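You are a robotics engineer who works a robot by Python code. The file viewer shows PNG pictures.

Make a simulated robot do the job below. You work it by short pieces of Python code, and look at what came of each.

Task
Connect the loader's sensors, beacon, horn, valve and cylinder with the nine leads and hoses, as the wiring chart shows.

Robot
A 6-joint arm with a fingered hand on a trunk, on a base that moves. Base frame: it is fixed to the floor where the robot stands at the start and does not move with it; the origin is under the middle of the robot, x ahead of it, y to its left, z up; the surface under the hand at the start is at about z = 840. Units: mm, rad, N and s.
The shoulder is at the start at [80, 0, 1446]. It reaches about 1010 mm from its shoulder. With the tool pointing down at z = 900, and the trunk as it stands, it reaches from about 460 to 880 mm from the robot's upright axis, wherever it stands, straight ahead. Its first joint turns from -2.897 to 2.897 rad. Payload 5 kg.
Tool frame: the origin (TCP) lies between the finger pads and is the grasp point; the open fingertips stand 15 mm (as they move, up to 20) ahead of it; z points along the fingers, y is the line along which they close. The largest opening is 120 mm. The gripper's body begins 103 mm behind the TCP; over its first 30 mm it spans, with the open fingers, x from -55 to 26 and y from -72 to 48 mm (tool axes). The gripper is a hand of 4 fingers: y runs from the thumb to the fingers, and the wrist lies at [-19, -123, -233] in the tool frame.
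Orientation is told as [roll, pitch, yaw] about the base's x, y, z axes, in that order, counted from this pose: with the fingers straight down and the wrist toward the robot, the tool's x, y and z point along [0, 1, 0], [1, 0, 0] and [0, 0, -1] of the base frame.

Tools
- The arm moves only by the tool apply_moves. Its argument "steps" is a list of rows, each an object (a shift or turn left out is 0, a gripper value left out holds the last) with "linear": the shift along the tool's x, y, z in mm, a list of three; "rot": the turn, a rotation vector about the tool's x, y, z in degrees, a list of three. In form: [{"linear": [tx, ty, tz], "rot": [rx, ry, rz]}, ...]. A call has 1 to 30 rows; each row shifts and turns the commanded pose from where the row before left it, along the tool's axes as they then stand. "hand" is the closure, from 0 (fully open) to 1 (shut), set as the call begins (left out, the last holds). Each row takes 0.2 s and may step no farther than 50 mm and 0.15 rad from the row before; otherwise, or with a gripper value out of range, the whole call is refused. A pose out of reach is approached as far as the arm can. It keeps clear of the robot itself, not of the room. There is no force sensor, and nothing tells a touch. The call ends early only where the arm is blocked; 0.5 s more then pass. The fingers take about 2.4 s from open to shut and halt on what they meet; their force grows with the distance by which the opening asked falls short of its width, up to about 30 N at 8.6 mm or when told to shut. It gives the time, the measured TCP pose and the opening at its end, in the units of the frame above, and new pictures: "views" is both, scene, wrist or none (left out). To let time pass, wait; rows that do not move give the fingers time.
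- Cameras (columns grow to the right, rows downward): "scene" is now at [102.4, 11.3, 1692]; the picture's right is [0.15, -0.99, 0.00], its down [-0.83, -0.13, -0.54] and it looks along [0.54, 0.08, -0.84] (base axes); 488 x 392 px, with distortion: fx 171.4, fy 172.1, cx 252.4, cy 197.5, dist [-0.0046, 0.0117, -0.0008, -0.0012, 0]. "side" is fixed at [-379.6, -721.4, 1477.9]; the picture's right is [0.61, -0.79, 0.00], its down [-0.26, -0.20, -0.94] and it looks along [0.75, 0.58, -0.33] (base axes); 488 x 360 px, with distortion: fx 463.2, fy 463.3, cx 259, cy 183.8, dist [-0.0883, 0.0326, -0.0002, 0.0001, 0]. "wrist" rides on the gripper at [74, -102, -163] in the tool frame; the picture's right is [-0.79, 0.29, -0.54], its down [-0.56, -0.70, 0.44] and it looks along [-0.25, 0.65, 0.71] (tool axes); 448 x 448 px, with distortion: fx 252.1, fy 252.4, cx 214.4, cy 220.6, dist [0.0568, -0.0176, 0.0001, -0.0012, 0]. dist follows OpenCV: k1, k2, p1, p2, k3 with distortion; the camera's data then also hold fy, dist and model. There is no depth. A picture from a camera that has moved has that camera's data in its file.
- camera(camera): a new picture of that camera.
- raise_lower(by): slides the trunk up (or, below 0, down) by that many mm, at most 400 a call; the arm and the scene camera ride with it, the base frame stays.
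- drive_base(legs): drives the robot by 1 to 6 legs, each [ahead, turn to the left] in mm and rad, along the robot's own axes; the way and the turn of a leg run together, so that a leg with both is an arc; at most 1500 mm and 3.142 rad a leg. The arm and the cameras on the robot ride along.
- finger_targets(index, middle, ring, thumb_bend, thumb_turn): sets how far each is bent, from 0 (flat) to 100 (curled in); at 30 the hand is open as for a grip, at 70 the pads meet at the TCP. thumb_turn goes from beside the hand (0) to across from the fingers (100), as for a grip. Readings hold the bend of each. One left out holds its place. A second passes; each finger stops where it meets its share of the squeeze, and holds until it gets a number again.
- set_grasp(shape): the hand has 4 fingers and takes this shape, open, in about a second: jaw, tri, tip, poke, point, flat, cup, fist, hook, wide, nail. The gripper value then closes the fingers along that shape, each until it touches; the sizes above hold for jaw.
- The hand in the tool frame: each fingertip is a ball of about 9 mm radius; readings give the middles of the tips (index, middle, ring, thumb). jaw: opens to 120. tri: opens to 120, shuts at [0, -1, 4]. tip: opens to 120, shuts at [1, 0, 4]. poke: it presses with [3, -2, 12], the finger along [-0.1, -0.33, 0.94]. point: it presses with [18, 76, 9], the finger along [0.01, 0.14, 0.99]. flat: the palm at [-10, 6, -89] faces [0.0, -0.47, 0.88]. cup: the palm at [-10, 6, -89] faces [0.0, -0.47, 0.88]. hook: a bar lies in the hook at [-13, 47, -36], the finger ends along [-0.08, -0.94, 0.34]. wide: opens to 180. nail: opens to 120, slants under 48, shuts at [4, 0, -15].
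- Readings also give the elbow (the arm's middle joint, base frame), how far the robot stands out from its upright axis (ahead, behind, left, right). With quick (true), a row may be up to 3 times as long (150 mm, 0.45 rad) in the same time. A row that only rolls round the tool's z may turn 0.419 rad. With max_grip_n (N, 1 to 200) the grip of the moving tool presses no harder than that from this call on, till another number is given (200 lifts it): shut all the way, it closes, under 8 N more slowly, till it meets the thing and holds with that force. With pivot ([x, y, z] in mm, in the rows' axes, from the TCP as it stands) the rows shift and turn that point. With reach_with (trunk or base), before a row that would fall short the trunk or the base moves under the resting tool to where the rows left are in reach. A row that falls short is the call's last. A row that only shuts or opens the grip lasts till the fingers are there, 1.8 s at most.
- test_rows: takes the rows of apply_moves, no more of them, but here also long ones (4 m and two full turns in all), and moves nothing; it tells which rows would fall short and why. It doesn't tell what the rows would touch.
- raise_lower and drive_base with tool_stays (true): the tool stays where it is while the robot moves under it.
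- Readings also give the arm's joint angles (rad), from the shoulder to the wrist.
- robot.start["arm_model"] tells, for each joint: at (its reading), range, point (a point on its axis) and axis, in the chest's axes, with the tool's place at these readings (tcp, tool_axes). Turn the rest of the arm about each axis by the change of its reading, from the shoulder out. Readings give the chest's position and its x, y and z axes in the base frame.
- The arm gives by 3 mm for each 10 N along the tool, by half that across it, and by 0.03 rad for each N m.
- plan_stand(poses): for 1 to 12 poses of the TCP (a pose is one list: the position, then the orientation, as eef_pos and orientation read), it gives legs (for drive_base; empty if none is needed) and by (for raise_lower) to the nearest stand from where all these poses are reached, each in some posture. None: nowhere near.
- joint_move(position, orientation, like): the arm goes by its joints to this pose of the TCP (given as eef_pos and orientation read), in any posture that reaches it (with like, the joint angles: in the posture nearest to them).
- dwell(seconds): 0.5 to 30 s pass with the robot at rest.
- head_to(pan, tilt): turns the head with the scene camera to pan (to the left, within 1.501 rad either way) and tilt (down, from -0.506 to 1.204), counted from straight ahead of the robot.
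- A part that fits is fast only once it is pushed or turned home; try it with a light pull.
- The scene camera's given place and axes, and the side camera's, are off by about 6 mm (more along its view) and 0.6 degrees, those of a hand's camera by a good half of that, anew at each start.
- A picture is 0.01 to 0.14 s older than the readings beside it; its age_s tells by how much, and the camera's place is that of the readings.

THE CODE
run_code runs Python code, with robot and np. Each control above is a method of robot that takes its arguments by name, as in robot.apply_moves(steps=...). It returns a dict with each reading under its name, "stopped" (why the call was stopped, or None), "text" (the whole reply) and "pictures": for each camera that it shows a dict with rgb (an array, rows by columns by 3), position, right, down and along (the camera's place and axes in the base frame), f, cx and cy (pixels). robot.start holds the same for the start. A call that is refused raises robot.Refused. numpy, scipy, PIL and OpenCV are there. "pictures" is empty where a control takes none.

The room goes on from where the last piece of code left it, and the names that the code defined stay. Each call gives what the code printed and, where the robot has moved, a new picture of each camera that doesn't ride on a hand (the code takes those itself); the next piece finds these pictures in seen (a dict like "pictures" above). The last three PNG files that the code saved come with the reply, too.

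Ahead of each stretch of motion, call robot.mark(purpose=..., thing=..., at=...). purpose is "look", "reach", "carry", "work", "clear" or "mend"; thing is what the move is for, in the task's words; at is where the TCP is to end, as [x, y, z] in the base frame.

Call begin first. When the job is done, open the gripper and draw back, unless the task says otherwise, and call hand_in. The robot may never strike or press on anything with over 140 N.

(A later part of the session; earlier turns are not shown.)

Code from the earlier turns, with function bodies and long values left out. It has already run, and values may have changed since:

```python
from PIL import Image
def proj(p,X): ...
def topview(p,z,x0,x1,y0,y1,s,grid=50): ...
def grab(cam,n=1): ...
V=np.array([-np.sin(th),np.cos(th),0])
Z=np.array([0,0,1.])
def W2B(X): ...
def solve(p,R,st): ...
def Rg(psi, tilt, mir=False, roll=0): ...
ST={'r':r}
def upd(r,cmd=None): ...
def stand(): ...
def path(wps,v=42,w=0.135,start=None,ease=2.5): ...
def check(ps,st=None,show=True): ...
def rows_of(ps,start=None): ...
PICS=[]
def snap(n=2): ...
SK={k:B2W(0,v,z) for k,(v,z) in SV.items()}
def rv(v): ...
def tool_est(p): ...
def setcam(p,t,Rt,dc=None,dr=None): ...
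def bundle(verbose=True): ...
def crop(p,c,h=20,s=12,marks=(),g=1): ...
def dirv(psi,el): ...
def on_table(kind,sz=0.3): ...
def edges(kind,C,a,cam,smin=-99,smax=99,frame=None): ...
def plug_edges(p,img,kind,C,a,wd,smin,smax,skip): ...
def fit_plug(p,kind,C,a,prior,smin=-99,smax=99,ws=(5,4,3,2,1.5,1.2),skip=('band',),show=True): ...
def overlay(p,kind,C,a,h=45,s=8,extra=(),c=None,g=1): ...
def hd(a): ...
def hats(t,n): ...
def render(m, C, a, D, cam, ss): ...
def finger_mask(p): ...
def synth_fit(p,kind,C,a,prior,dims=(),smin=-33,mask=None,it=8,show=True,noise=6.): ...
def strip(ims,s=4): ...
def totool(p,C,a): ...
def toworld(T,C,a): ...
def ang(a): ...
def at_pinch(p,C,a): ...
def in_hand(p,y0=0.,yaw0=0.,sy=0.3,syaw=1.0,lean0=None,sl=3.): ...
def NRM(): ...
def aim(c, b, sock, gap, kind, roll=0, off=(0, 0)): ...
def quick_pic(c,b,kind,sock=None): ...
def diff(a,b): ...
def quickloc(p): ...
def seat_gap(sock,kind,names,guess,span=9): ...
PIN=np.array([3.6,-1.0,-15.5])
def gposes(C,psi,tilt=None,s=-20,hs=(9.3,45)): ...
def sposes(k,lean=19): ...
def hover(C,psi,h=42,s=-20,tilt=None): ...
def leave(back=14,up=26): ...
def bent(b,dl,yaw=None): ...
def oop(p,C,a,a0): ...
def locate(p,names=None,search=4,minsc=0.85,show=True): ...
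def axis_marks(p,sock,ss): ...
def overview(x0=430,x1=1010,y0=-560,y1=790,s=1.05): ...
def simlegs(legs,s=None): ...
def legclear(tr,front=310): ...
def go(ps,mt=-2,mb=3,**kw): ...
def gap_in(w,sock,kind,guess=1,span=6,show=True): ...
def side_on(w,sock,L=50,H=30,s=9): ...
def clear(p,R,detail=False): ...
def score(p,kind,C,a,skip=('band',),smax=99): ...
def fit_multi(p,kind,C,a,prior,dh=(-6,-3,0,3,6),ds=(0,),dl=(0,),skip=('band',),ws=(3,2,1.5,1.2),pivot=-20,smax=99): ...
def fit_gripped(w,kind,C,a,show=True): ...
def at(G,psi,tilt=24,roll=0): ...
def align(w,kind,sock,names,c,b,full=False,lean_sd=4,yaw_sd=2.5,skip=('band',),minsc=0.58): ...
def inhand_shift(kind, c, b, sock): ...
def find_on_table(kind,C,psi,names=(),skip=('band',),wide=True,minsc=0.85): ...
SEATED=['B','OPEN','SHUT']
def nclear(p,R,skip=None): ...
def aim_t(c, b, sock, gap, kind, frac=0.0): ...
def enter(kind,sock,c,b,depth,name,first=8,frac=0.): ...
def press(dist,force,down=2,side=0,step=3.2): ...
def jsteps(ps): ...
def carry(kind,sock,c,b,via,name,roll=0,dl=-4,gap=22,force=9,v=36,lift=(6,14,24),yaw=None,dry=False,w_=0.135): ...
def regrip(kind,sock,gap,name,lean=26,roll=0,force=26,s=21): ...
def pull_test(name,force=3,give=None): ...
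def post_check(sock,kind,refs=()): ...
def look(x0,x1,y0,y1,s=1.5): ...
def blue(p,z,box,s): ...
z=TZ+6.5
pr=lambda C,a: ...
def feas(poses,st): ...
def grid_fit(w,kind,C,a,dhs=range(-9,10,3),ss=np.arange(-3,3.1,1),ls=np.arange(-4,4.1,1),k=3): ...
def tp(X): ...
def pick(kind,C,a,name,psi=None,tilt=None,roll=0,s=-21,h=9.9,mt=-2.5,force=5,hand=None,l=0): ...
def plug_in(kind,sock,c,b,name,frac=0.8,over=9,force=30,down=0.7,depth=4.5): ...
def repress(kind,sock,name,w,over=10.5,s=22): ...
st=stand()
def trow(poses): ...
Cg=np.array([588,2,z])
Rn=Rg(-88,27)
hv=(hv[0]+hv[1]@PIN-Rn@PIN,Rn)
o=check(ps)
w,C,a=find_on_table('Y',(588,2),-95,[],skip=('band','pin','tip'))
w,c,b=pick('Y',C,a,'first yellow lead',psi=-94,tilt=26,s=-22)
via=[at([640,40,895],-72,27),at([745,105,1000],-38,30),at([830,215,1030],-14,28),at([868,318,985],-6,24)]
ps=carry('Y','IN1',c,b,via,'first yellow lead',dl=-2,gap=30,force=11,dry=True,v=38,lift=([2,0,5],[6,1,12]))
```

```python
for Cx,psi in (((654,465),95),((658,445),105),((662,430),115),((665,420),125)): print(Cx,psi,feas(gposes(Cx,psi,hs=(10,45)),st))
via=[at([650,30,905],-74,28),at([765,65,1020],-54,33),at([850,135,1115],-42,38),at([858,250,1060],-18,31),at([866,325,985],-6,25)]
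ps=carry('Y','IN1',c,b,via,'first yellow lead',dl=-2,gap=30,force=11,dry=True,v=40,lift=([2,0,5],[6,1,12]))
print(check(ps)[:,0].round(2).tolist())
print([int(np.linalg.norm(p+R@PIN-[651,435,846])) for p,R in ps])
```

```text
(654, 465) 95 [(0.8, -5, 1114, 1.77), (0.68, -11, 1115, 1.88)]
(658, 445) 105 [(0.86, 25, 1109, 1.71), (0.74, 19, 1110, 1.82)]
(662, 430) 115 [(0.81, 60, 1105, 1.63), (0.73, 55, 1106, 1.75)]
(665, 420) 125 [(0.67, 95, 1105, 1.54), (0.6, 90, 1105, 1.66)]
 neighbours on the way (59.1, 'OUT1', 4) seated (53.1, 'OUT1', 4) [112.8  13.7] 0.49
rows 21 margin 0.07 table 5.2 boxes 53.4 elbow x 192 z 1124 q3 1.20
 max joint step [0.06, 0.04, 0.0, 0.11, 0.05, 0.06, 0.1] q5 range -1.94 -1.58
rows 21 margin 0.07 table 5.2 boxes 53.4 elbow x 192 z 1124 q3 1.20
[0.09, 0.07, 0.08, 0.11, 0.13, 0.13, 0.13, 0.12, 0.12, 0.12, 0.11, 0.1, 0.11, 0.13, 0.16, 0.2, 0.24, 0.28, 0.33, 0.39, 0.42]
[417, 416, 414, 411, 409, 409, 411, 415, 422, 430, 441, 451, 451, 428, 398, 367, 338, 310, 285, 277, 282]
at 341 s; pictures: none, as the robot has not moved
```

```python
via=[at([650,30,905],-74,28),at([768,62,1020],-54,33),at([856,128,1118],-42,38),at([860,250,1060],-18,31),at([866,325,985],-6,25)]
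w,c1,b1=carry('Y','IN1',c,b,via,'first yellow lead',dl=-2,gap=30,force=11,v=40,lift=([2,0,5],[6,1,12]))
c,b=align(w,'Y','IN1',['IN1','IN2','IN3'],c1,b1,minsc=0.6)
Image.fromarray(overview()).save('b.png')
```

```text
neighbours on the way (59.1, 'OUT1', 4) seated (53.1, 'OUT1', 4) [112.8  13.7] 0.49
rows 22 margin 0.07 table 5.2 boxes 53.4 elbow x 192 z 1124 q3 1.20
t 346.3 pos [891.8 336.6 944.4] err [-0.4  0.6 -2.3] rot err deg [0.1 0.  0.1] open 6.9 H 1514.8 tips [6.3, 11.8, -15.4] [3.9, -15.6, -17.0]
113 {'IN1': (0.84, [0.5, -0.3]), 'IN2': (0.7, [0.5, 0.2]), 'IN3': (0.7, [0.4, 0.2])}
 loc ['IN1', 'IN2', 'IN3'] [ 0.2  0.5  0.4 -0.7 -0.   0.9] res px 0.11
  bias b0 0.10(10) b1 -0.10(10) body+1 0.90(2) body-1 -0.05(12) pin+1 -0.50(3) rear 0.30(4) tip -0.30(3) rms 0.40
 plug [-3.3 -0.4] tool [23.6 -2.4 -2.4] [25.  -1.7] (array([-2. ,  0.2,  4.2]), np.float64(-22.61332100364089)) tip-socket [-30.3   2.   -3.6]
at 346 s; pictures: scene, side, w.png, a.png, b.png
```

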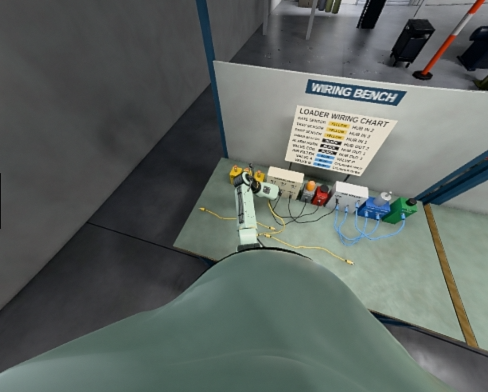

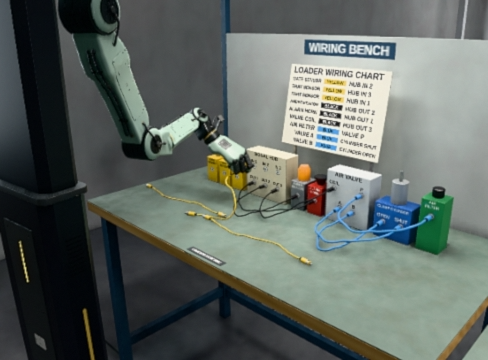

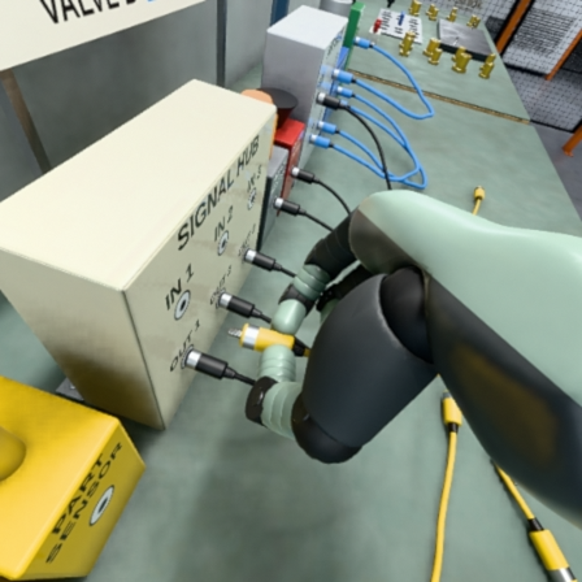

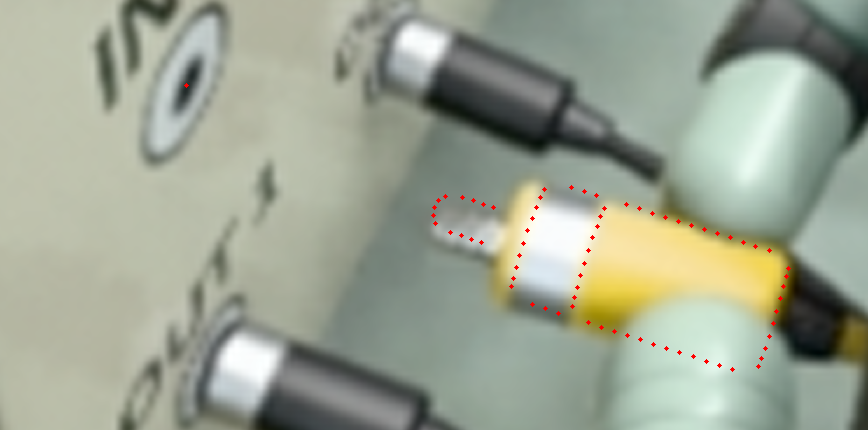

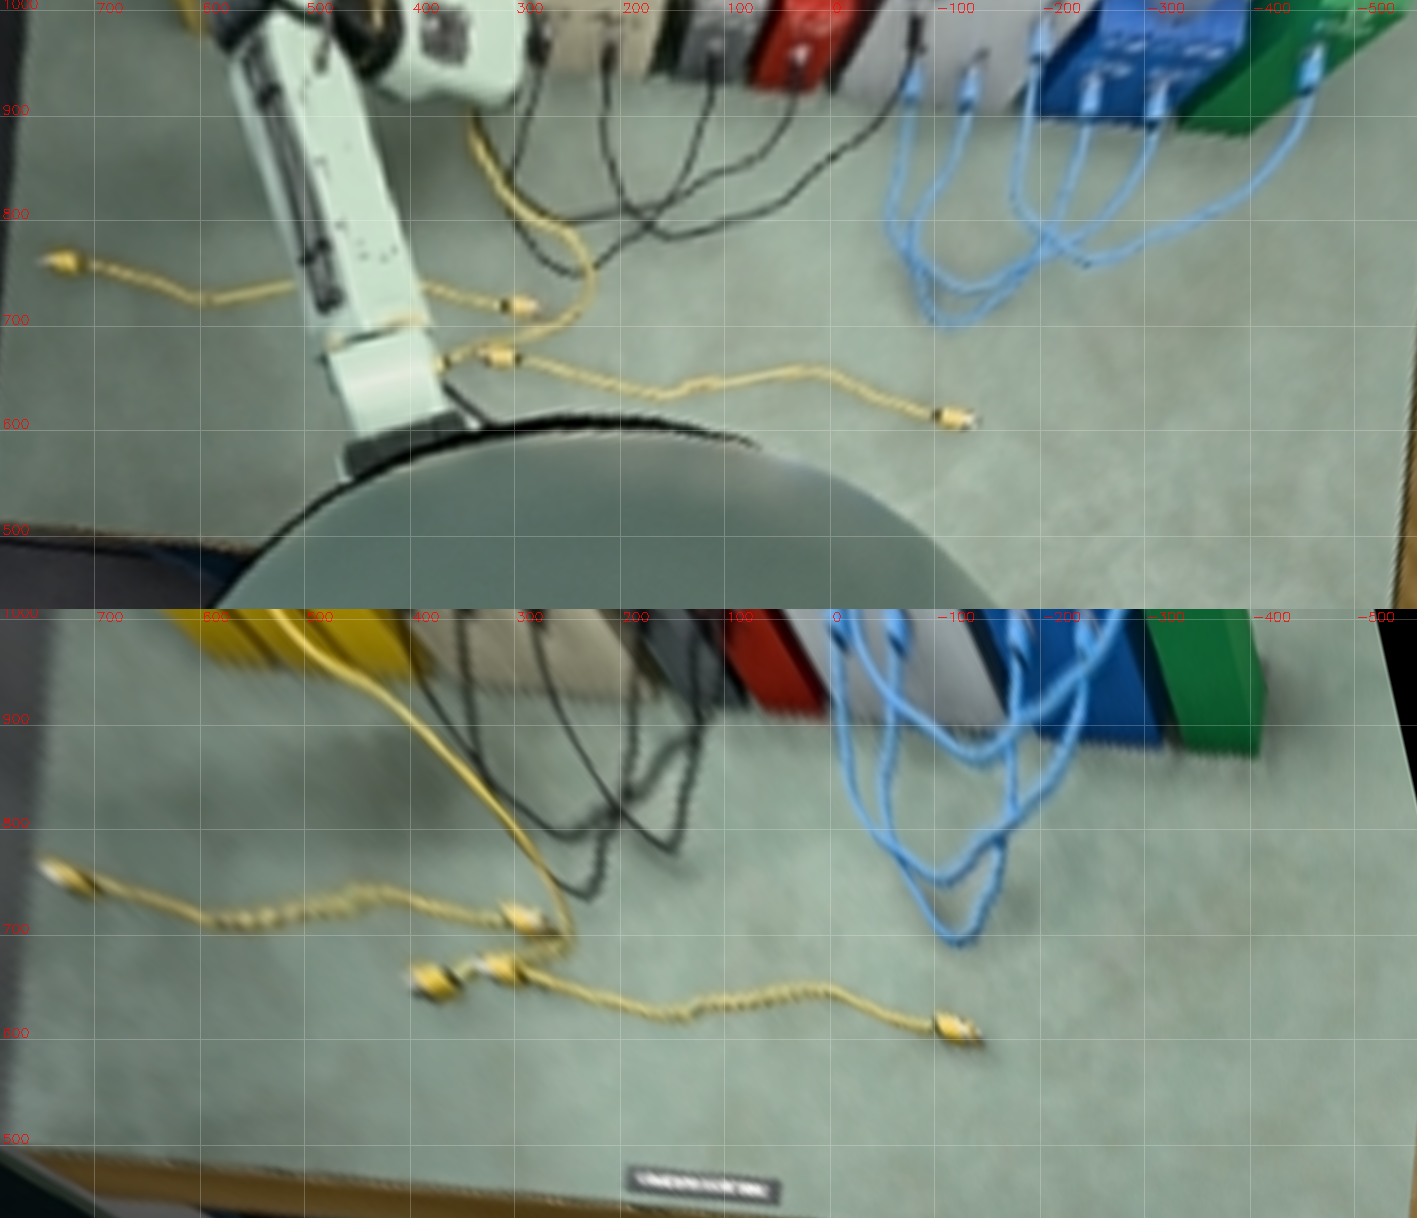

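```python
c=c+np.array([0,-0.35,0.25])
fin=aim_t(c,b,'IN1',-9.7,'Y',0.9); print(nclear(*fin),clear(*fin))
w,gap,ok=plug_in('Y','IN1',c,b,'first yellow lead',frac=0.9,down=-1.4,over=10)
```

```text
(54.0, 'OUT1', 4) (np.float64(113.64965765804675), np.float64(14.846428229147225))
rows 7 margin 0.43 table 110.7 boxes 20.0 elbow x 251 z 1146 q3 1.20
t 348.2 pos [925.1 333.2 950.6] err [-0.7  0.   3. ] rot err deg [0.  0.4 0.2] open 6.8 H 1514.8 tips [4.8, 10.9, -13.7] [2.8, -15.7, -17.1]
 loc [] [0. 0. 0. 0. 0. 0.] res px 0.00
 slid 0.8 (support 15) face-socket [-6.7 -0.3  2.6] chest 0.0003
rows 8 margin 0.46 table 113.1 boxes 3.4 elbow x 286 z 1165 q3 1.12
t 350.5 pos [935.  332.9 948.7] err [-7.4  1.1  0.7] rot err deg [-0.1  0.2  0.1] open 5.0 H 1514.3 tips [4.8, 10.9, -13.7] [1.1, -14.1, -16.9]
 loc [] [0. 0. 0. 0. 0. 0.] res px 0.00
 slid 3.8 (support 15) face-socket [-0.3  0.1  1. ] chest 0.0022
at 350 s; pictures: scene, side, b.png, a.png
```

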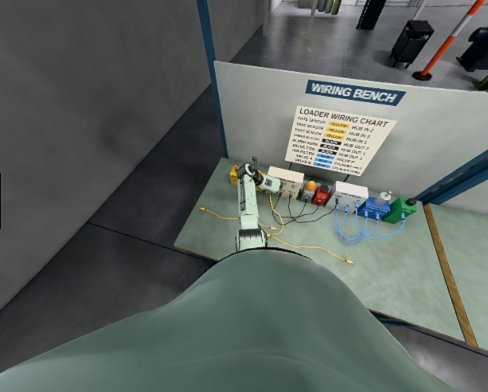

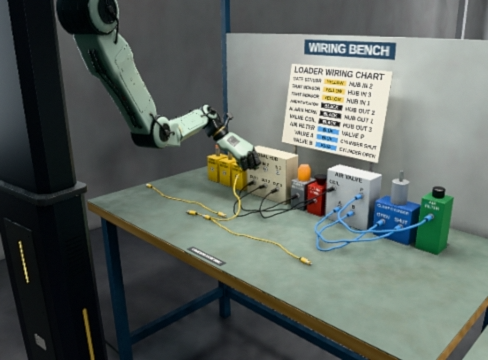

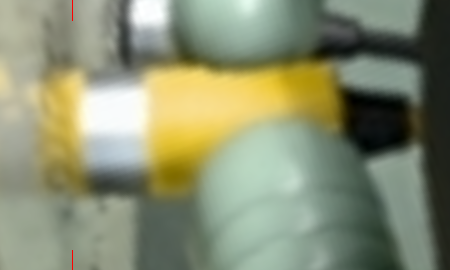

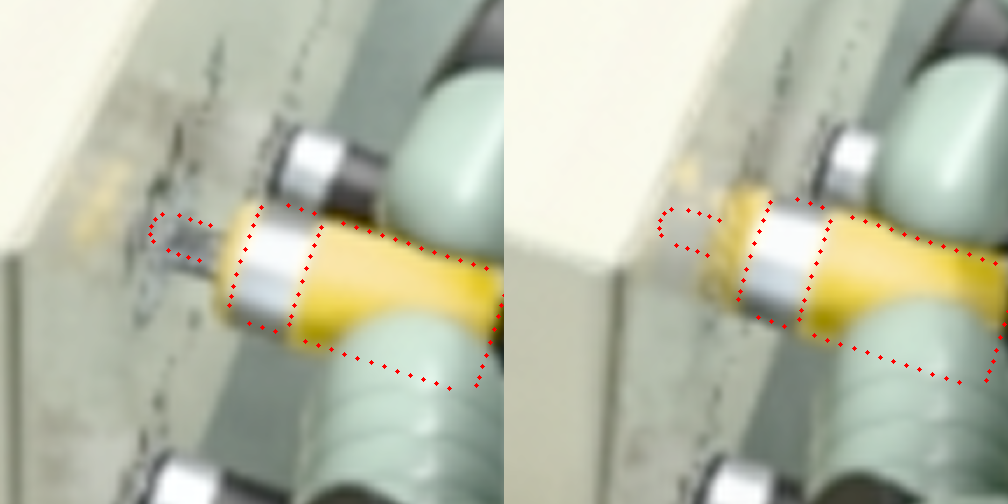

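```python
pull_test('first yellow lead',give=7.5); w=post_check('IN1','Y',[('OUT1','K'),('OUT2','K')]); ST['cmd']=w['T']
SEATED.append('IN1')
d,_=grab('side',2); Image.fromarray(np.hstack([topview(d,846,600,800,230,470,3,20),topview(w,846,600,800,230,470,3,20)])).save('a.png')
st=stand()
for H in (1460,1475,1490):
    s_=st[:3]+(H,); print(H,feas(gposes((660,395),108),s_),feas(sposes('PART',22),s_),feas(gposes((611,-135),-95,25,hs=(10,42)),s_),feas(sposes('IN2',22),s_),feas(sposes('GATE',22),(337,318,st[2],H)))
```

```text
t 352.0 pos [931.4 333.5 950.1] err [0.9 0.6 2.1] rot err deg [ 0.  -0.2  0.1] open 4.9 H 1513.4 tips [5.1, 11.2, -12.6] [3.1, -16.2, -15.6]
 chest -0.0003
 loc [] [0. 0. 0. 0. 0. 0.] res px 0.00
  IN1 face-socket [-0.5  1.6  0. ]
 pinch (array([-1.6,  0.1,  3.4]), np.float64(-21.49306643994442))
  OUT1 face-socket [-0.8  1.1  0. ]
  OUT2 face-socket [-0.3  4.1  0. ]
1460 [(0.71, 38, 1053, 1.84), (0.62, 39, 1053, 1.94)] [(0.47, 335, 1156, 0.84), (0.33, 272, 1110, 1.17)] [(0.19, 253, 1116, 0.97), (0.1, 248, 1112, 1.09)] [(0.39, 289, 1110, 1.36), (0.31, 231, 1081, 1.6)] [(0.25, 283, 1143, 0.93), (0.12, 234, 1110, 1.17)]
1475 [(0.74, 39, 1068, 1.79), (0.66, 38, 1068, 1.9)] [(0.51, 339, 1175, 0.77), (0.37, 274, 1126, 1.12)] [(0.23, 257, 1135, 0.9), (0.14, 250, 1129, 1.04)] [(0.42, 288, 1124, 1.32), (0.34, 229, 1095, 1.57)] [(0.29, 285, 1161, 0.87), (0.15, 235, 1126, 1.12)]
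1490 [(0.77, 41, 1083, 1.75), (0.69, 38, 1083, 1.86)] [(0.56, 345, 1196, 0.68), (0.4, 276, 1142, 1.06)] [(0.23, 262, 1154, 0.82), (0.18, 252, 1146, 0.98)] [(0.46, 287, 1138, 1.28), (0.37, 226, 1109, 1.53)] [(0.33, 289, 1180, 0.79), (0.19, 237, 1142, 1.06)]
at 352 s; pictures: scene, side, b.png, a.png
```

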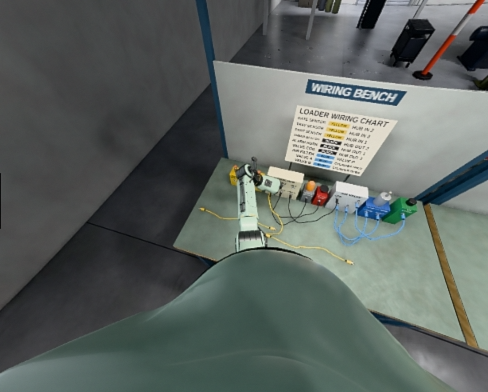

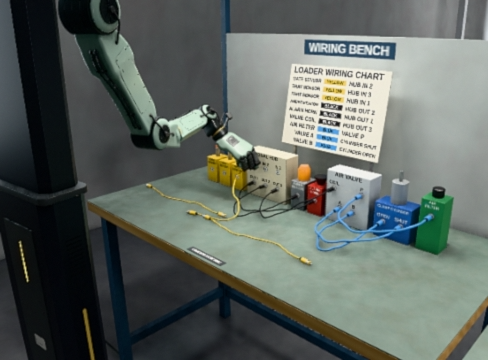

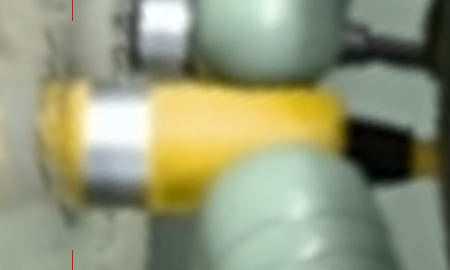

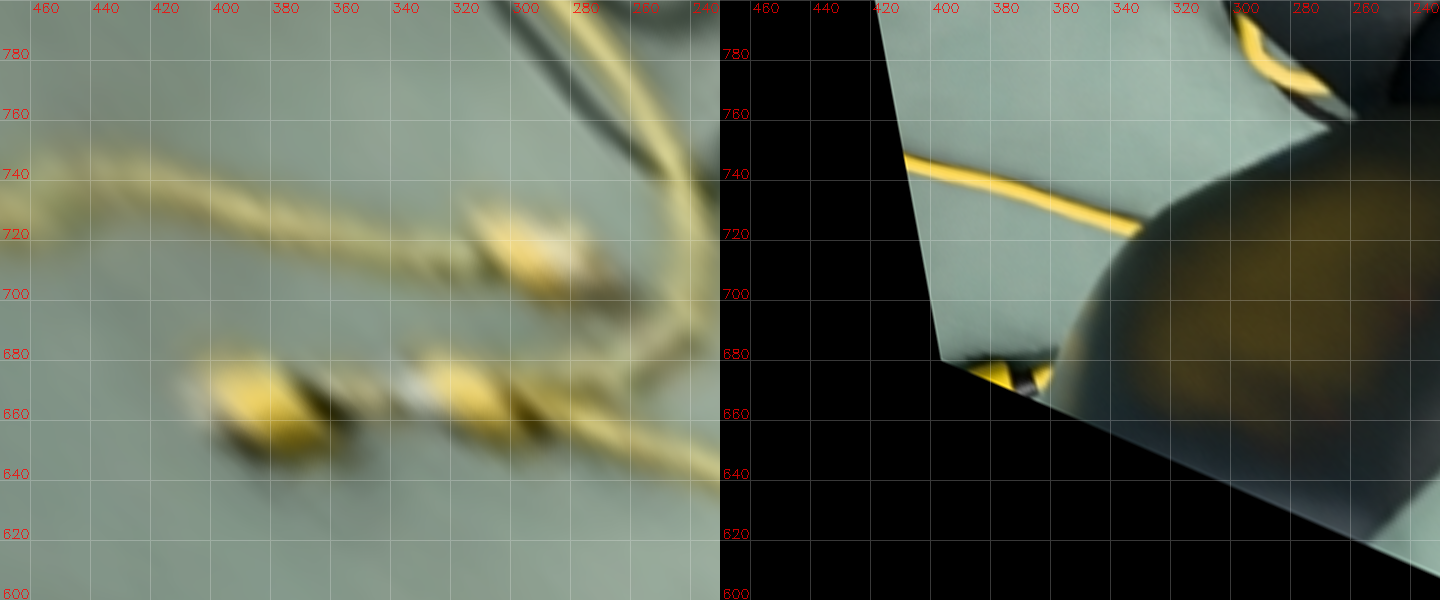

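```python
p=PICS[113]; Image.fromarray(topview(p,846,620,760,280,440,5,10)).save('a.png')
cand=grid_fit(p,'Y',np.array([666,402,z]),dirv(np.radians(102),0),dhs=range(-12,13,4),ss=np.arange(-6,6.1,2),ls=np.arange(-6,6.1,1.5),k=1); print(cand[0][0],hd(cand[0][1]))
```

```text
[[16.1, 8.0, -2.0, 6.0], [16.0, -12.0, -4.0, 6.0], [14.2, 4.0, -2.0, 6.0], [12.2, 4.0, -2.0, 4.5], [11.7, 0.0, -2.0, 3.0], [11.6, 0.0, -2.0, 6.0]]
[661.  398.1 846.3] [110.   0.]
at 352 s; pictures: a.png
```

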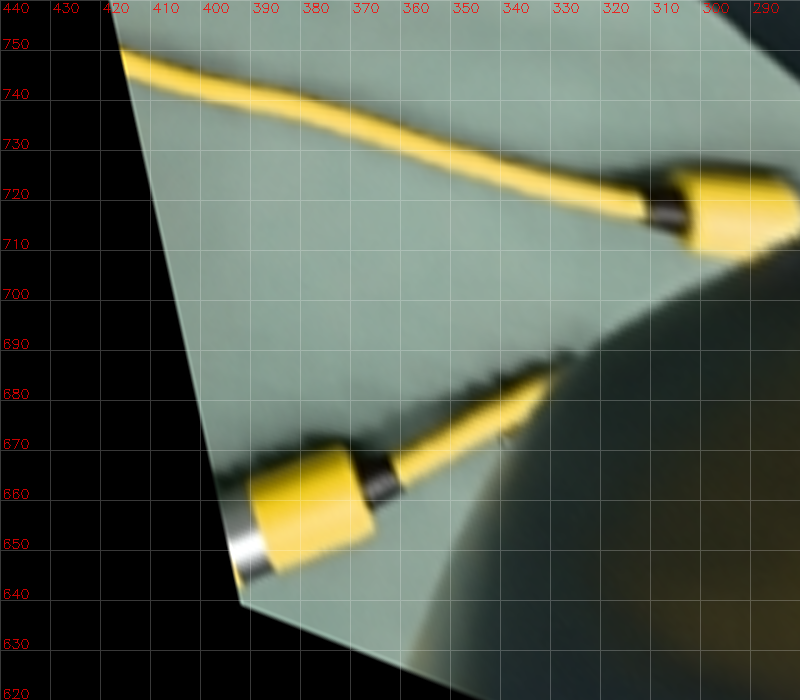

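```python
Cg=np.array([658,397,z]); hv=hover(Cg,109,38); hi=(hv[0]+40*Z,hv[1])
ps=[ST['cmd']]*2+path([leave(14,24),at([810,365,985],48),hi],v=44)
o=check(ps); print(o[:,3].round()); print(min(nclear(*x) for x in ps[2:])); jsteps(ps)
t=robot.test_rows(steps=rows_of(ps)[:30])['text']; print(t[:200])
assert t.startswith('every')
robot.mark(purpose='reach',thing='first yellow lead, other plug',at=hv[0].tolist())
go(ps,hand=0.8,max_grip_n=5,mb=2)
r=upd(robot.raise_lower(by=-40)); print(stand(),r['eef_pos'])
w,C,a=find_on_table('Y',(658,397),109,['PART','TRAY','GATE','IN2','IN3'],skip=('band','pin','tip'))
```

```text
rows 20 margin 0.41 table 77.6 boxes 14.2 elbow x 24 z 1105 q3 1.19
[288. 288. 280. 256. 225. 198. 174. 151. 130. 110.  91.  74.  58.  46.  37.  31.  27.  25.  24.  24.]
(10.5, 'IN1', 4)
 max joint step [0.06, 0.09, 0.0, 0.13, 0.15, 0.07, 0.21] q5 range -1.59 -1.11
every row is in reach
fingertips at the last pose, as now bent (base frame): [[655.0, 378.0, 927.0], [652.0, 340.0, 967.0], [657.0, 316.0, 967.0], [630.0, 366.0, 929.0]]
rows 20 margin 0.41 table 77.6 boxes 14.2 elbow x 24 z 1105 q3 1.19
t 357.3 pos [644.9 372.  913.4] err [-0.4 -3.6  1.9] rot err deg [-0.1 -0.  -0. ] open 23.9 H 1514.6 tips [4.0, 21.4, -13.8] [1.9, -21.8, -15.9]
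(214.3, 312.9, np.float64(0.042212922824994094), 1476.4) [645.0, 372.7, 874.6]
 loc ['PART', 'TRAY', 'GATE'] [ 0.3 -0.3  0.  -0.   0.  -0.6] res px 0.03
  bias b0 0.20(10) b1 0.00(10) body+1 0.15(12) body-1 0.10(12) rear 0.30(10) rms 0.25
 plug [663.  399.5 846.3] [106.8  -0. ]
at 358 s; pictures: scene, side, a.png
```

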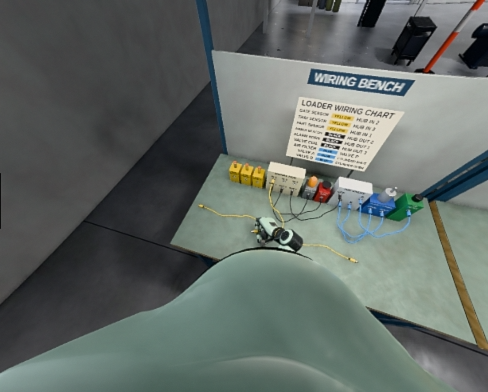

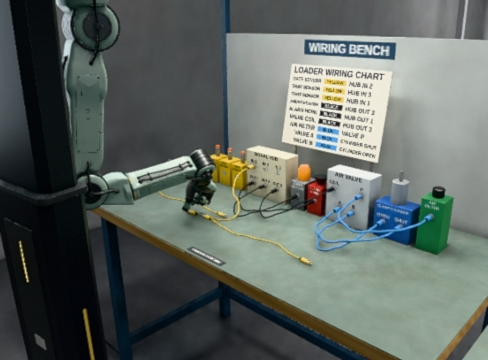

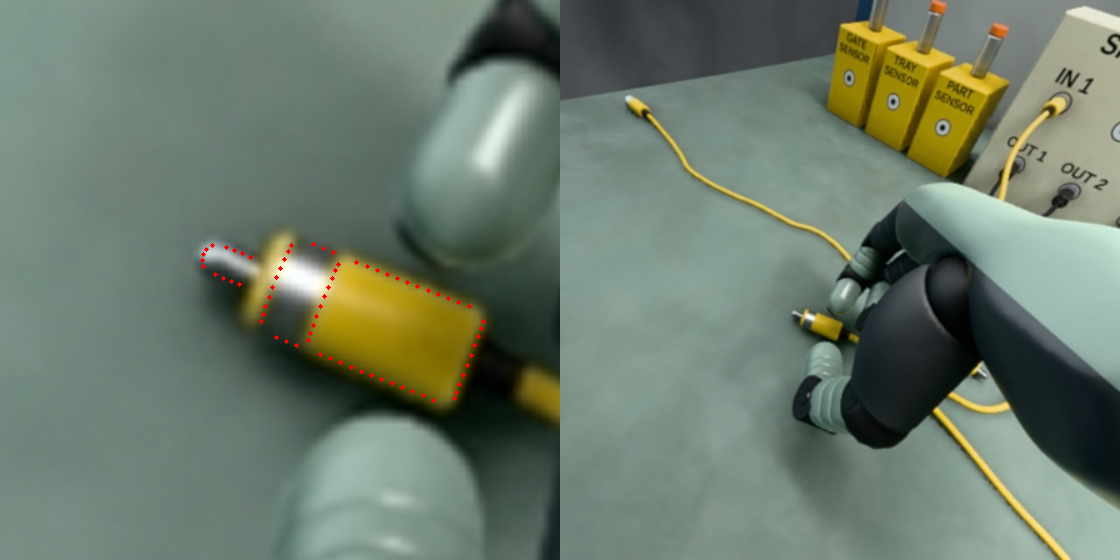

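```python
w,c,b=pick('Y',C,a,'first yellow lead, other plug',s=-22)
via=[at([690,385,930],102,27),at([745,405,1045],78,33),at([810,435,1040],36,31),at([865,440,950],2,25)]
ps=carry('Y','PART',c,b,via,'first yellow lead',dl=-2,gap=30,force=11,dry=True,v=36)
o=check(ps); print(o[:,0].round(2).tolist(),o[:,3].round()); print(robot.test_rows(steps=rows_of(ps)[:30])['text'][:200])
```

```text
rows 6 margin 0.63 table 0.2 boxes 208.4 elbow x 30 z 1070 q3 1.79
t 359.9 pos [668.5 382.2 834.3] err [-1.   0.6  0.2] rot err deg [-0.  -0.   0.1] open 23.9 H 1476.6 tips [4.0, 21.4, -13.8] [2.3, -21.6, -16.4]
t 360.6 pos [668.4 382.  834. ] err [-1.1  0.4 -0.1] rot err deg [-0.  -0.   0.1] open 12.8 H 1476.5 tips [5.2, 13.4, -13.8] [3.1, -17.4, -16.8]
t 361.5 pos [668.5 382.1 834. ] err [-1.   0.5 -0.6] rot err deg [-0.  -0.   0.1] open 8.1 H 1476.5 tips [5.4, 11.4, -13.7] [3.1, -17.4, -16.8]
 loc [] [0. 0. 0. 0. 0. 0.] res px 0.00
[[38.1, 0.0, 1.0, 2.0], [37.8, 3.0, 1.0, 3.0], [37.7, 6.0, 1.0, 4.0], [35.2, 3.0, 1.0, 2.0], [33.0, 0.0, 0.0, 2.0], [32.9, 6.0, 1.0, 3.0]]
  bias b0 0.10(10) b1 0.10(10) body+1 0.50(1) body-1 0.00(12) pin-1 0.60(4) rear 0.30(7) tip -0.20(5) rms 0.36
 gripped [660.4 399.4 846.7] [108.4  -0.2] tool [21.9 -3.1 -4.1] [24.2 -1.5] (array([-1.2,  0.4,  2.7]), np.float64(-20.69832232029292))
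 neighbours on the way (47.7, 'IN1', 3) seated (30.2, 'IN1', 3) [48.1 12.4] 0.49
rows 22 margin 0.33 table 6.1 boxes 52.1 elbow x 39 z 1068 q3 1.01
 max joint step [0.09, 0.09, 0.0, 0.21, 0.17, 0.07, 0.19] q5 range -1.67 -1.24
rows 22 margin 0.33 table 6.1 boxes 52.1 elbow x 39 z 1068 q3 1.01
[0.75, 0.73, 0.7, 0.65, 0.59, 0.51, 0.43, 0.37, 0.33, 0.33, 0.33, 0.35, 0.39, 0.44, 0.51, 0.45, 0.4, 0.37, 0.34, 0.34, 0.37, 0.4] [ 40.  40.  39.  43.  51.  53.  58.  67.  75.  74.  78.  87. 100. 117. 136. 157. 177. 198. 224. 256. 282. 297.]
every row is in reach
fingertips at the last pose, as now bent (base frame): [[901.0, 419.0, 896.0], [870.0, 439.0, 936.0], [847.0, 444.0, 936.0], [901.0, 447.0, 898.0]]
at 361 s; pictures: scene, side, g.png
```

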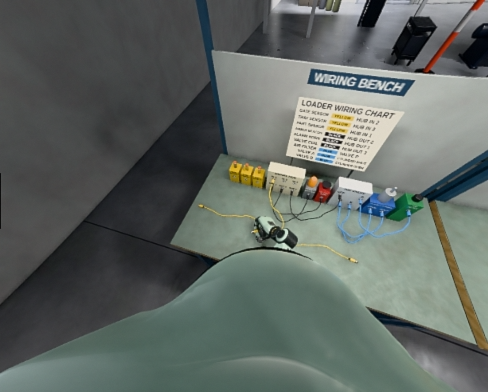

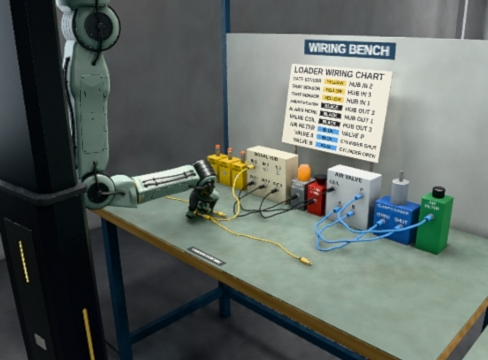

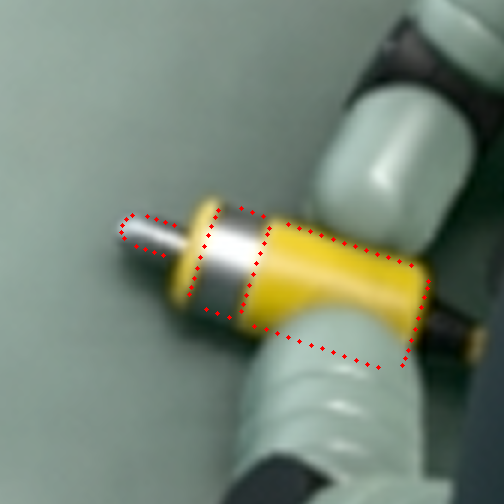

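```python
w,c1,b1=carry('Y','PART',c,b,via,'first yellow lead',dl=-2,gap=30,force=11,v=36)
c,b=align(w,'Y','PART',['PART','TRAY','IN2','IN3'],c1,b1,minsc=0.6)
Image.fromarray(overview()).save('b.png')
```

```text
neighbours on the way (47.7, 'IN1', 3) seated (30.2, 'IN1', 3) [48.1 12.4] 0.49
rows 22 margin 0.33 table 6.1 boxes 52.1 elbow x 39 z 1068 q3 1.01
t 366.4 pos [900.  429.3 881.9] err [-2.2 -1.2 -0.1] rot err deg [-0.1  0.  -0.2] open 6.4 H 1476.5 tips [4.9, 8.6, -15.0] [3.8, -16.1, -16.8]
119 {'PART': (0.84, [0.5, 0.5]), 'TRAY': (0.87, [0.4, 1.0])}
 loc ['PART', 'TRAY'] [ 0.5 -0.5 -0.3  0.1  0.1 -0. ] res px 0.03
  bias b0 -0.15(10) b1 0.00(10) body+1 0.60(1) body-1 0.05(12) pin-1 0.30(4) rear -0.30(5) tip -0.20(5) rms 0.33
 plug [-5.   3.2] tool [23.1 -4.1 -5.6] [19.  -2.2] (array([-1.2,  0.5,  3.5]), np.float64(-21.078651882402905)) tip-socket [-30.6  -0.5   0.8]
at 366 s; pictures: scene, side, w.png, a.png, b.png
```

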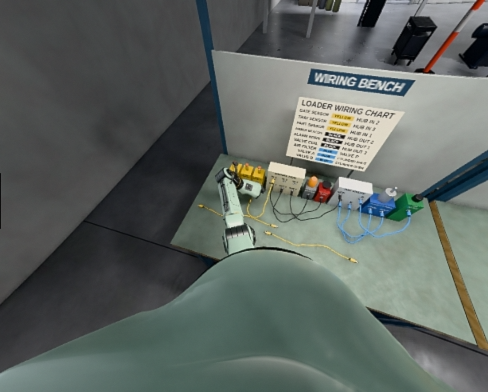

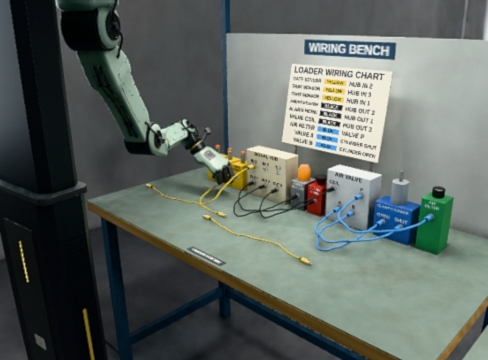

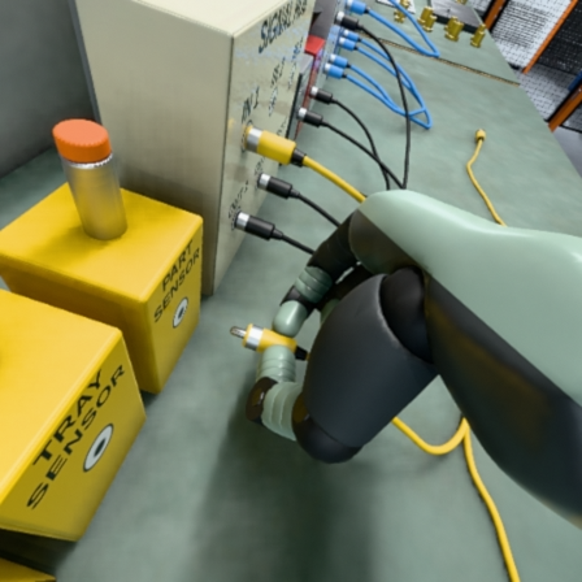

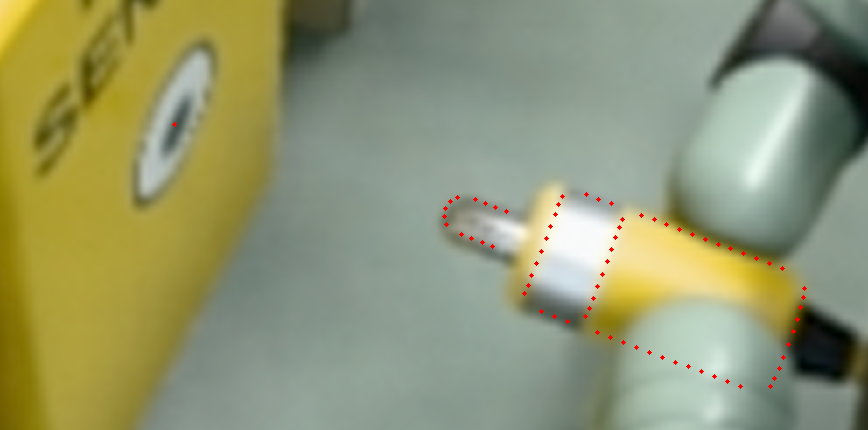

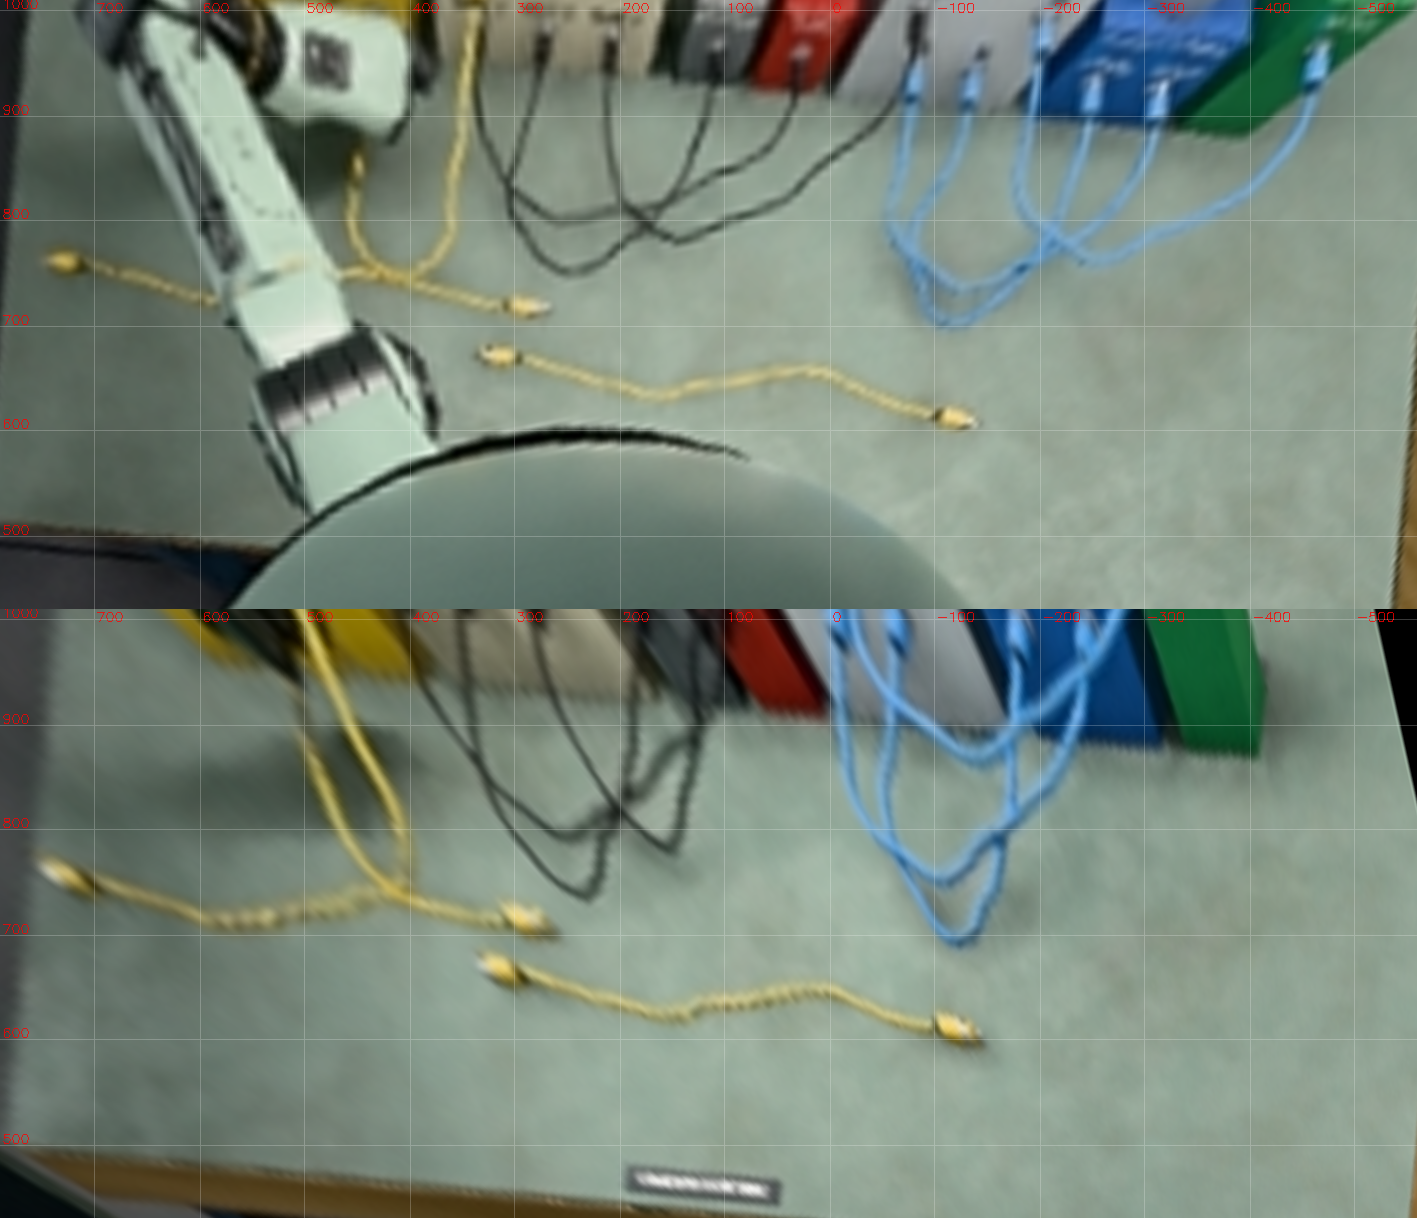

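```python
fin=aim_t(c,b,'PART',-9.7-10,'Y',1.0); print(nclear(*fin),clear(*fin,True),solve(*fin,stand())[0].round(2))
w,gap,ok=plug_in('Y','PART',c,b,'first yellow lead',frac=1.0,down=-1.4,over=10)
```

```text
(29.5, 'IN1', 3) [(4, 2.6, [-12.0, 163.0, 58.0]), (0, 3.3, [-12.0, 128.0, 58.0]), (5, 5.4, [-15.0, 187.0, 69.0])] [-0.4  0.7  0.   0.6 -0.7 -1.5  2.3]
rows 7 margin 0.40 table 47.4 boxes 17.8 elbow x 300 z 1145 q3 0.75
t 368.3 pos [936.1 426.8 881.4] err [ 0.9  0.3 -0.6] rot err deg [0.2 0.1 0.1] open 6.2 H 1476.5 tips [5.2, 10.4, -14.1] [3.8, -16.1, -16.8]
 loc [] [0. 0. 0. 0. 0. 0.] res px 0.00
 slid 4.2 (support 11) face-socket [-8.2  0.3 -1. ] chest 0.0001
at 368 s; pictures: scene, side, a.png
```

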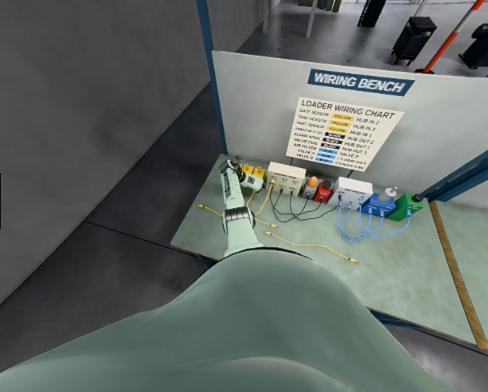

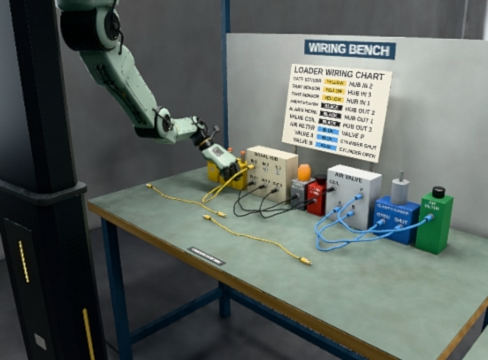

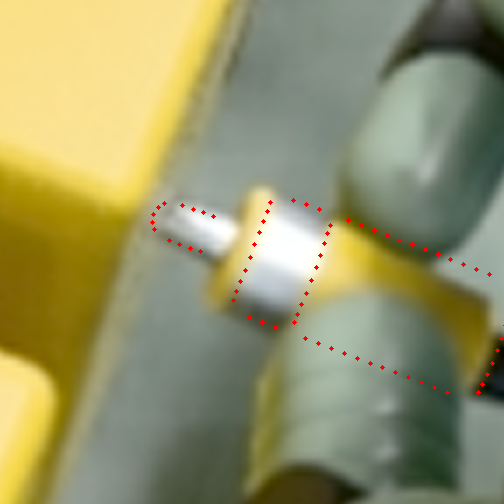

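```python
w=PICS[-1]; w['mask']=finger_mask(w); l0,y0=ang(b); res=[]
for dl,dy in ((-4,0),(-8,0),(0,4),(-4,3)):
    b_=bent(b,dl,y0+dy); c_=c-4.2*b+17*(b_-b)
    C_,a_=fit_multi(w,'Y',*toworld(w['T'],c_,b_),in_hand(w,0.4,y0,sy=0.4,syaw=2.5,lean0=l0-3,sl=5),skip=('band','tip'),ds=(0,)); c2,b2=totool(w,C_,a_)
    print(hd(a_),c2,ang(b2),at_pinch(w,C_,a_),'tip',W2B(C_+9.7*a_)-W2B(SK['PART']),score(w,'Y',C_,a_)); res.append((C_,a_))
ring=[tuple(proj(w,SK['PART']+9*np.cos(t)*V+9*np.sin(t)*Z)[0]) for t in np.linspace(0,6.28,12)]+[tuple(proj(w,SK['PART'])[0])]
cc=proj(w,C_-8*a_)[0]
Image.fromarray(np.hstack([overlay(w,'Y',*res[0],36,9,ring,c=cc,g=1),crop(w,cc,36,9,g=1.2)])).save('a.png'); Image.fromarray(side_on(w,'PART',50,30,12)).save('b.png')
```

```text
bias b0 -0.45(6) b1 -0.25(10) body-1 0.10(12) pin+1 -0.35(4) pin-1 -0.65(4) rear 0.10(3) rms 0.52
[-6.2  1.4] [17.8 -2.9 -3.2] [17.5 -1.4] (array([-2.3,  0.3,  7.3]), np.float64(-16.341847077961255)) tip [ 1.4 -0.8 -4.8] 19.54697210685496
  bias b0 -0.45(6) b1 -0.25(10) body-1 0.10(12) pin+1 -0.35(4) pin-1 -0.65(4) rear 0.10(3) rms 0.51
[-6.2  1.4] [17.8 -2.9 -3.2] [17.5 -1.4] (array([-2.3,  0.3,  7.3]), np.float64(-16.3349445489494)) tip [ 1.4 -0.8 -4.8] 19.624943171114175
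  bias b0 -0.45(6) b1 -0.25(10) body-1 0.10(12) pin+1 -0.35(4) pin-1 -0.65(4) rear 0.10(3) rms 0.52
[-6.2  1.4] [17.8 -2.9 -3.2] [17.5 -1.4] (array([-2.3,  0.3,  7.3]), np.float64(-16.33908304250018)) tip [ 1.4 -0.8 -4.7] 19.55155152234261
  bias b0 -0.45(6) b1 -0.25(10) body-1 0.10(12) pin+1 -0.35(4) pin-1 -0.65(4) rear 0.10(3) rms 0.51
[-6.3  1.4] [17.8 -2.9 -3.2] [17.5 -1.3] (array([-2.3,  0.3,  7.3]), np.float64(-16.339881124779538)) tip [ 1.4 -0.8 -4.8] 19.696377128986402
at 368 s; pictures: a.png, b.png
```

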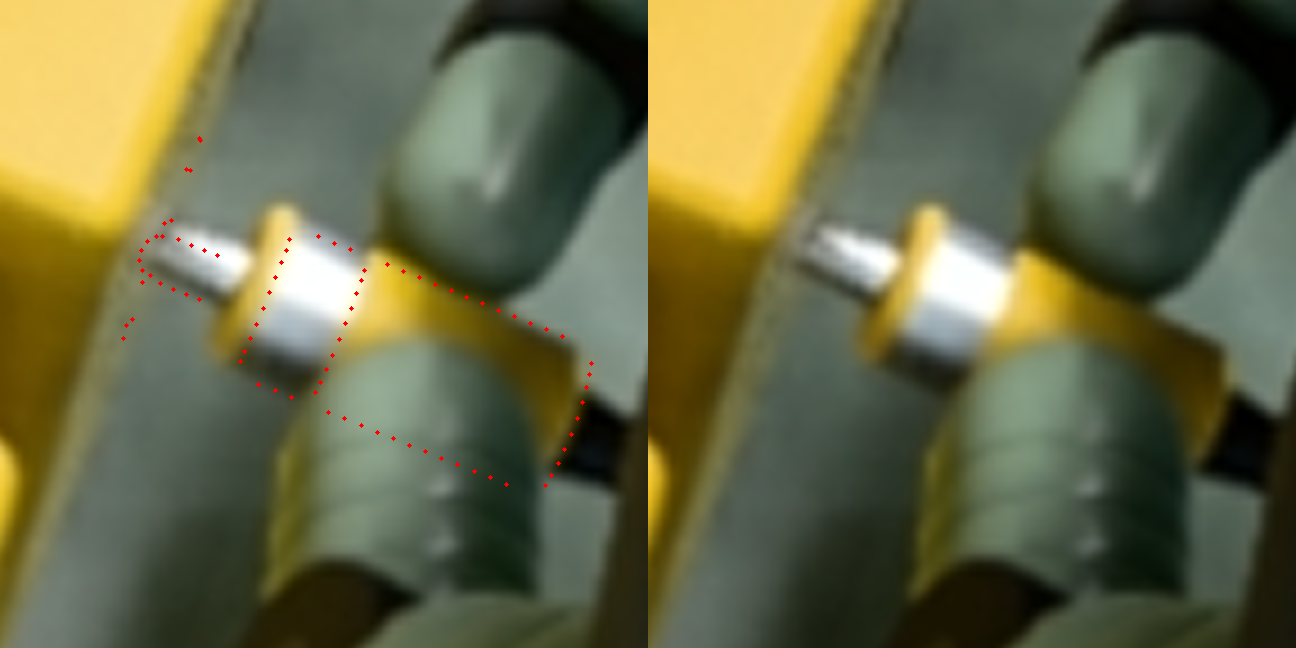

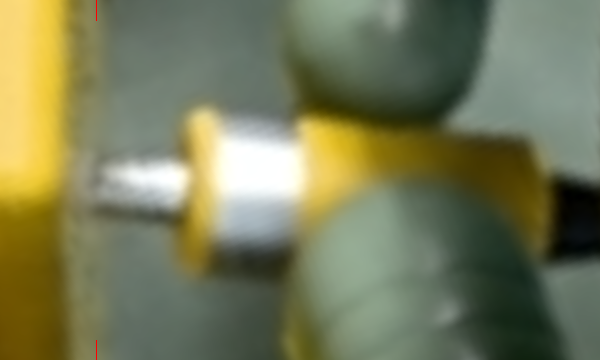

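```python
p0,Ra=ST['cmd']; n=NRM()
go([(p0+2*Z,Ra),(p0+3.8*Z+0.3*n,Ra),(p0+4.3*Z+1.2*n,Ra)],hand=1.0,max_grip_n=16)
w=snap(); quickloc(w); Image.fromarray(np.vstack([side_on(PICS[-2],'PART',50,30,12),side_on(w,'PART',50,30,12)])).save('b.png')
```

```text
rows 3 margin 0.44 table 50.2 boxes 16.6 elbow x 344 z 1182 q3 0.76
t 369.6 pos [938.7 428.5 885.8] err [ 2.3  2.1 -0.5] rot err deg [ 0.2 -0.   0.1] open 3.3 H 1476.6 tips [5.2, 10.4, -14.1] [4.0, -15.9, -15.6]
 loc [] [0. 0. 0. 0. 0. 0.] res px 0.00
at 370 s; pictures: scene, side, b.png
```

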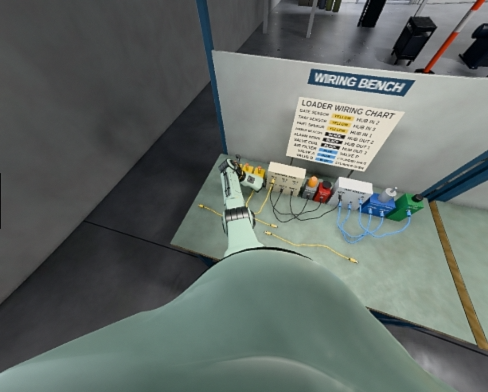

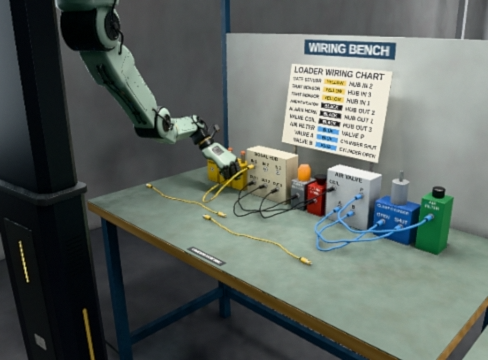

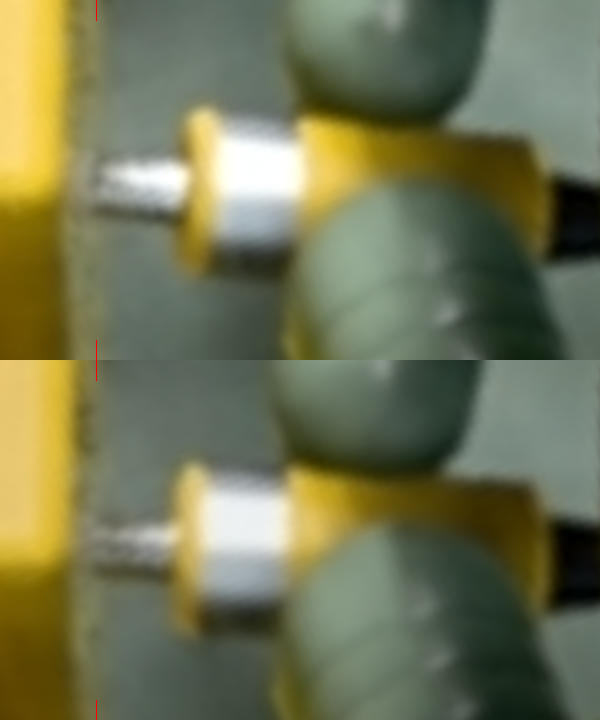

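```python
p0,Ra=ST['cmd']; ks=[1,3,5.5,8,10.5,13,15.5,17.5,18.5]
go([(p0+k*n+min(1,k/3)*(-1.9*V)+min(1,k/8)*1.0*Z,Ra) for k in ks],hand=1.0,max_grip_n=30,mb=-6)
w=snap(); quickloc(w); gap_in(w,'PART','Y',1,5); gap_in(w,'IN1','Y',0,3); Image.fromarray(side_on(w,'PART',50,30,12)).save('b.png'); print(ST['r']['chest axes'][0])
```

```text
rows 9 margin 0.44 table 52.6 boxes -1.9 elbow x 344 z 1181 q3 0.64
t 371.9 pos [949.3 426.4 885.3] err [-5.3  3.6 -2. ] rot err deg [-0.   0.3  0.3] open 1.5 H 1476.1 tips [4.6, 9.8, -13.5] [-0.6, -15.3, -16.7]
 loc [] [0. 0. 0. 0. 0. 0.] res px 0.00
  PART face-socket [-0.3  0.7  0. ]
  IN1 face-socket [-0.3  2.1 -0. ]
[0.9991, 0.0425, 0.0017]
at 372 s; pictures: scene, side, b.png
```

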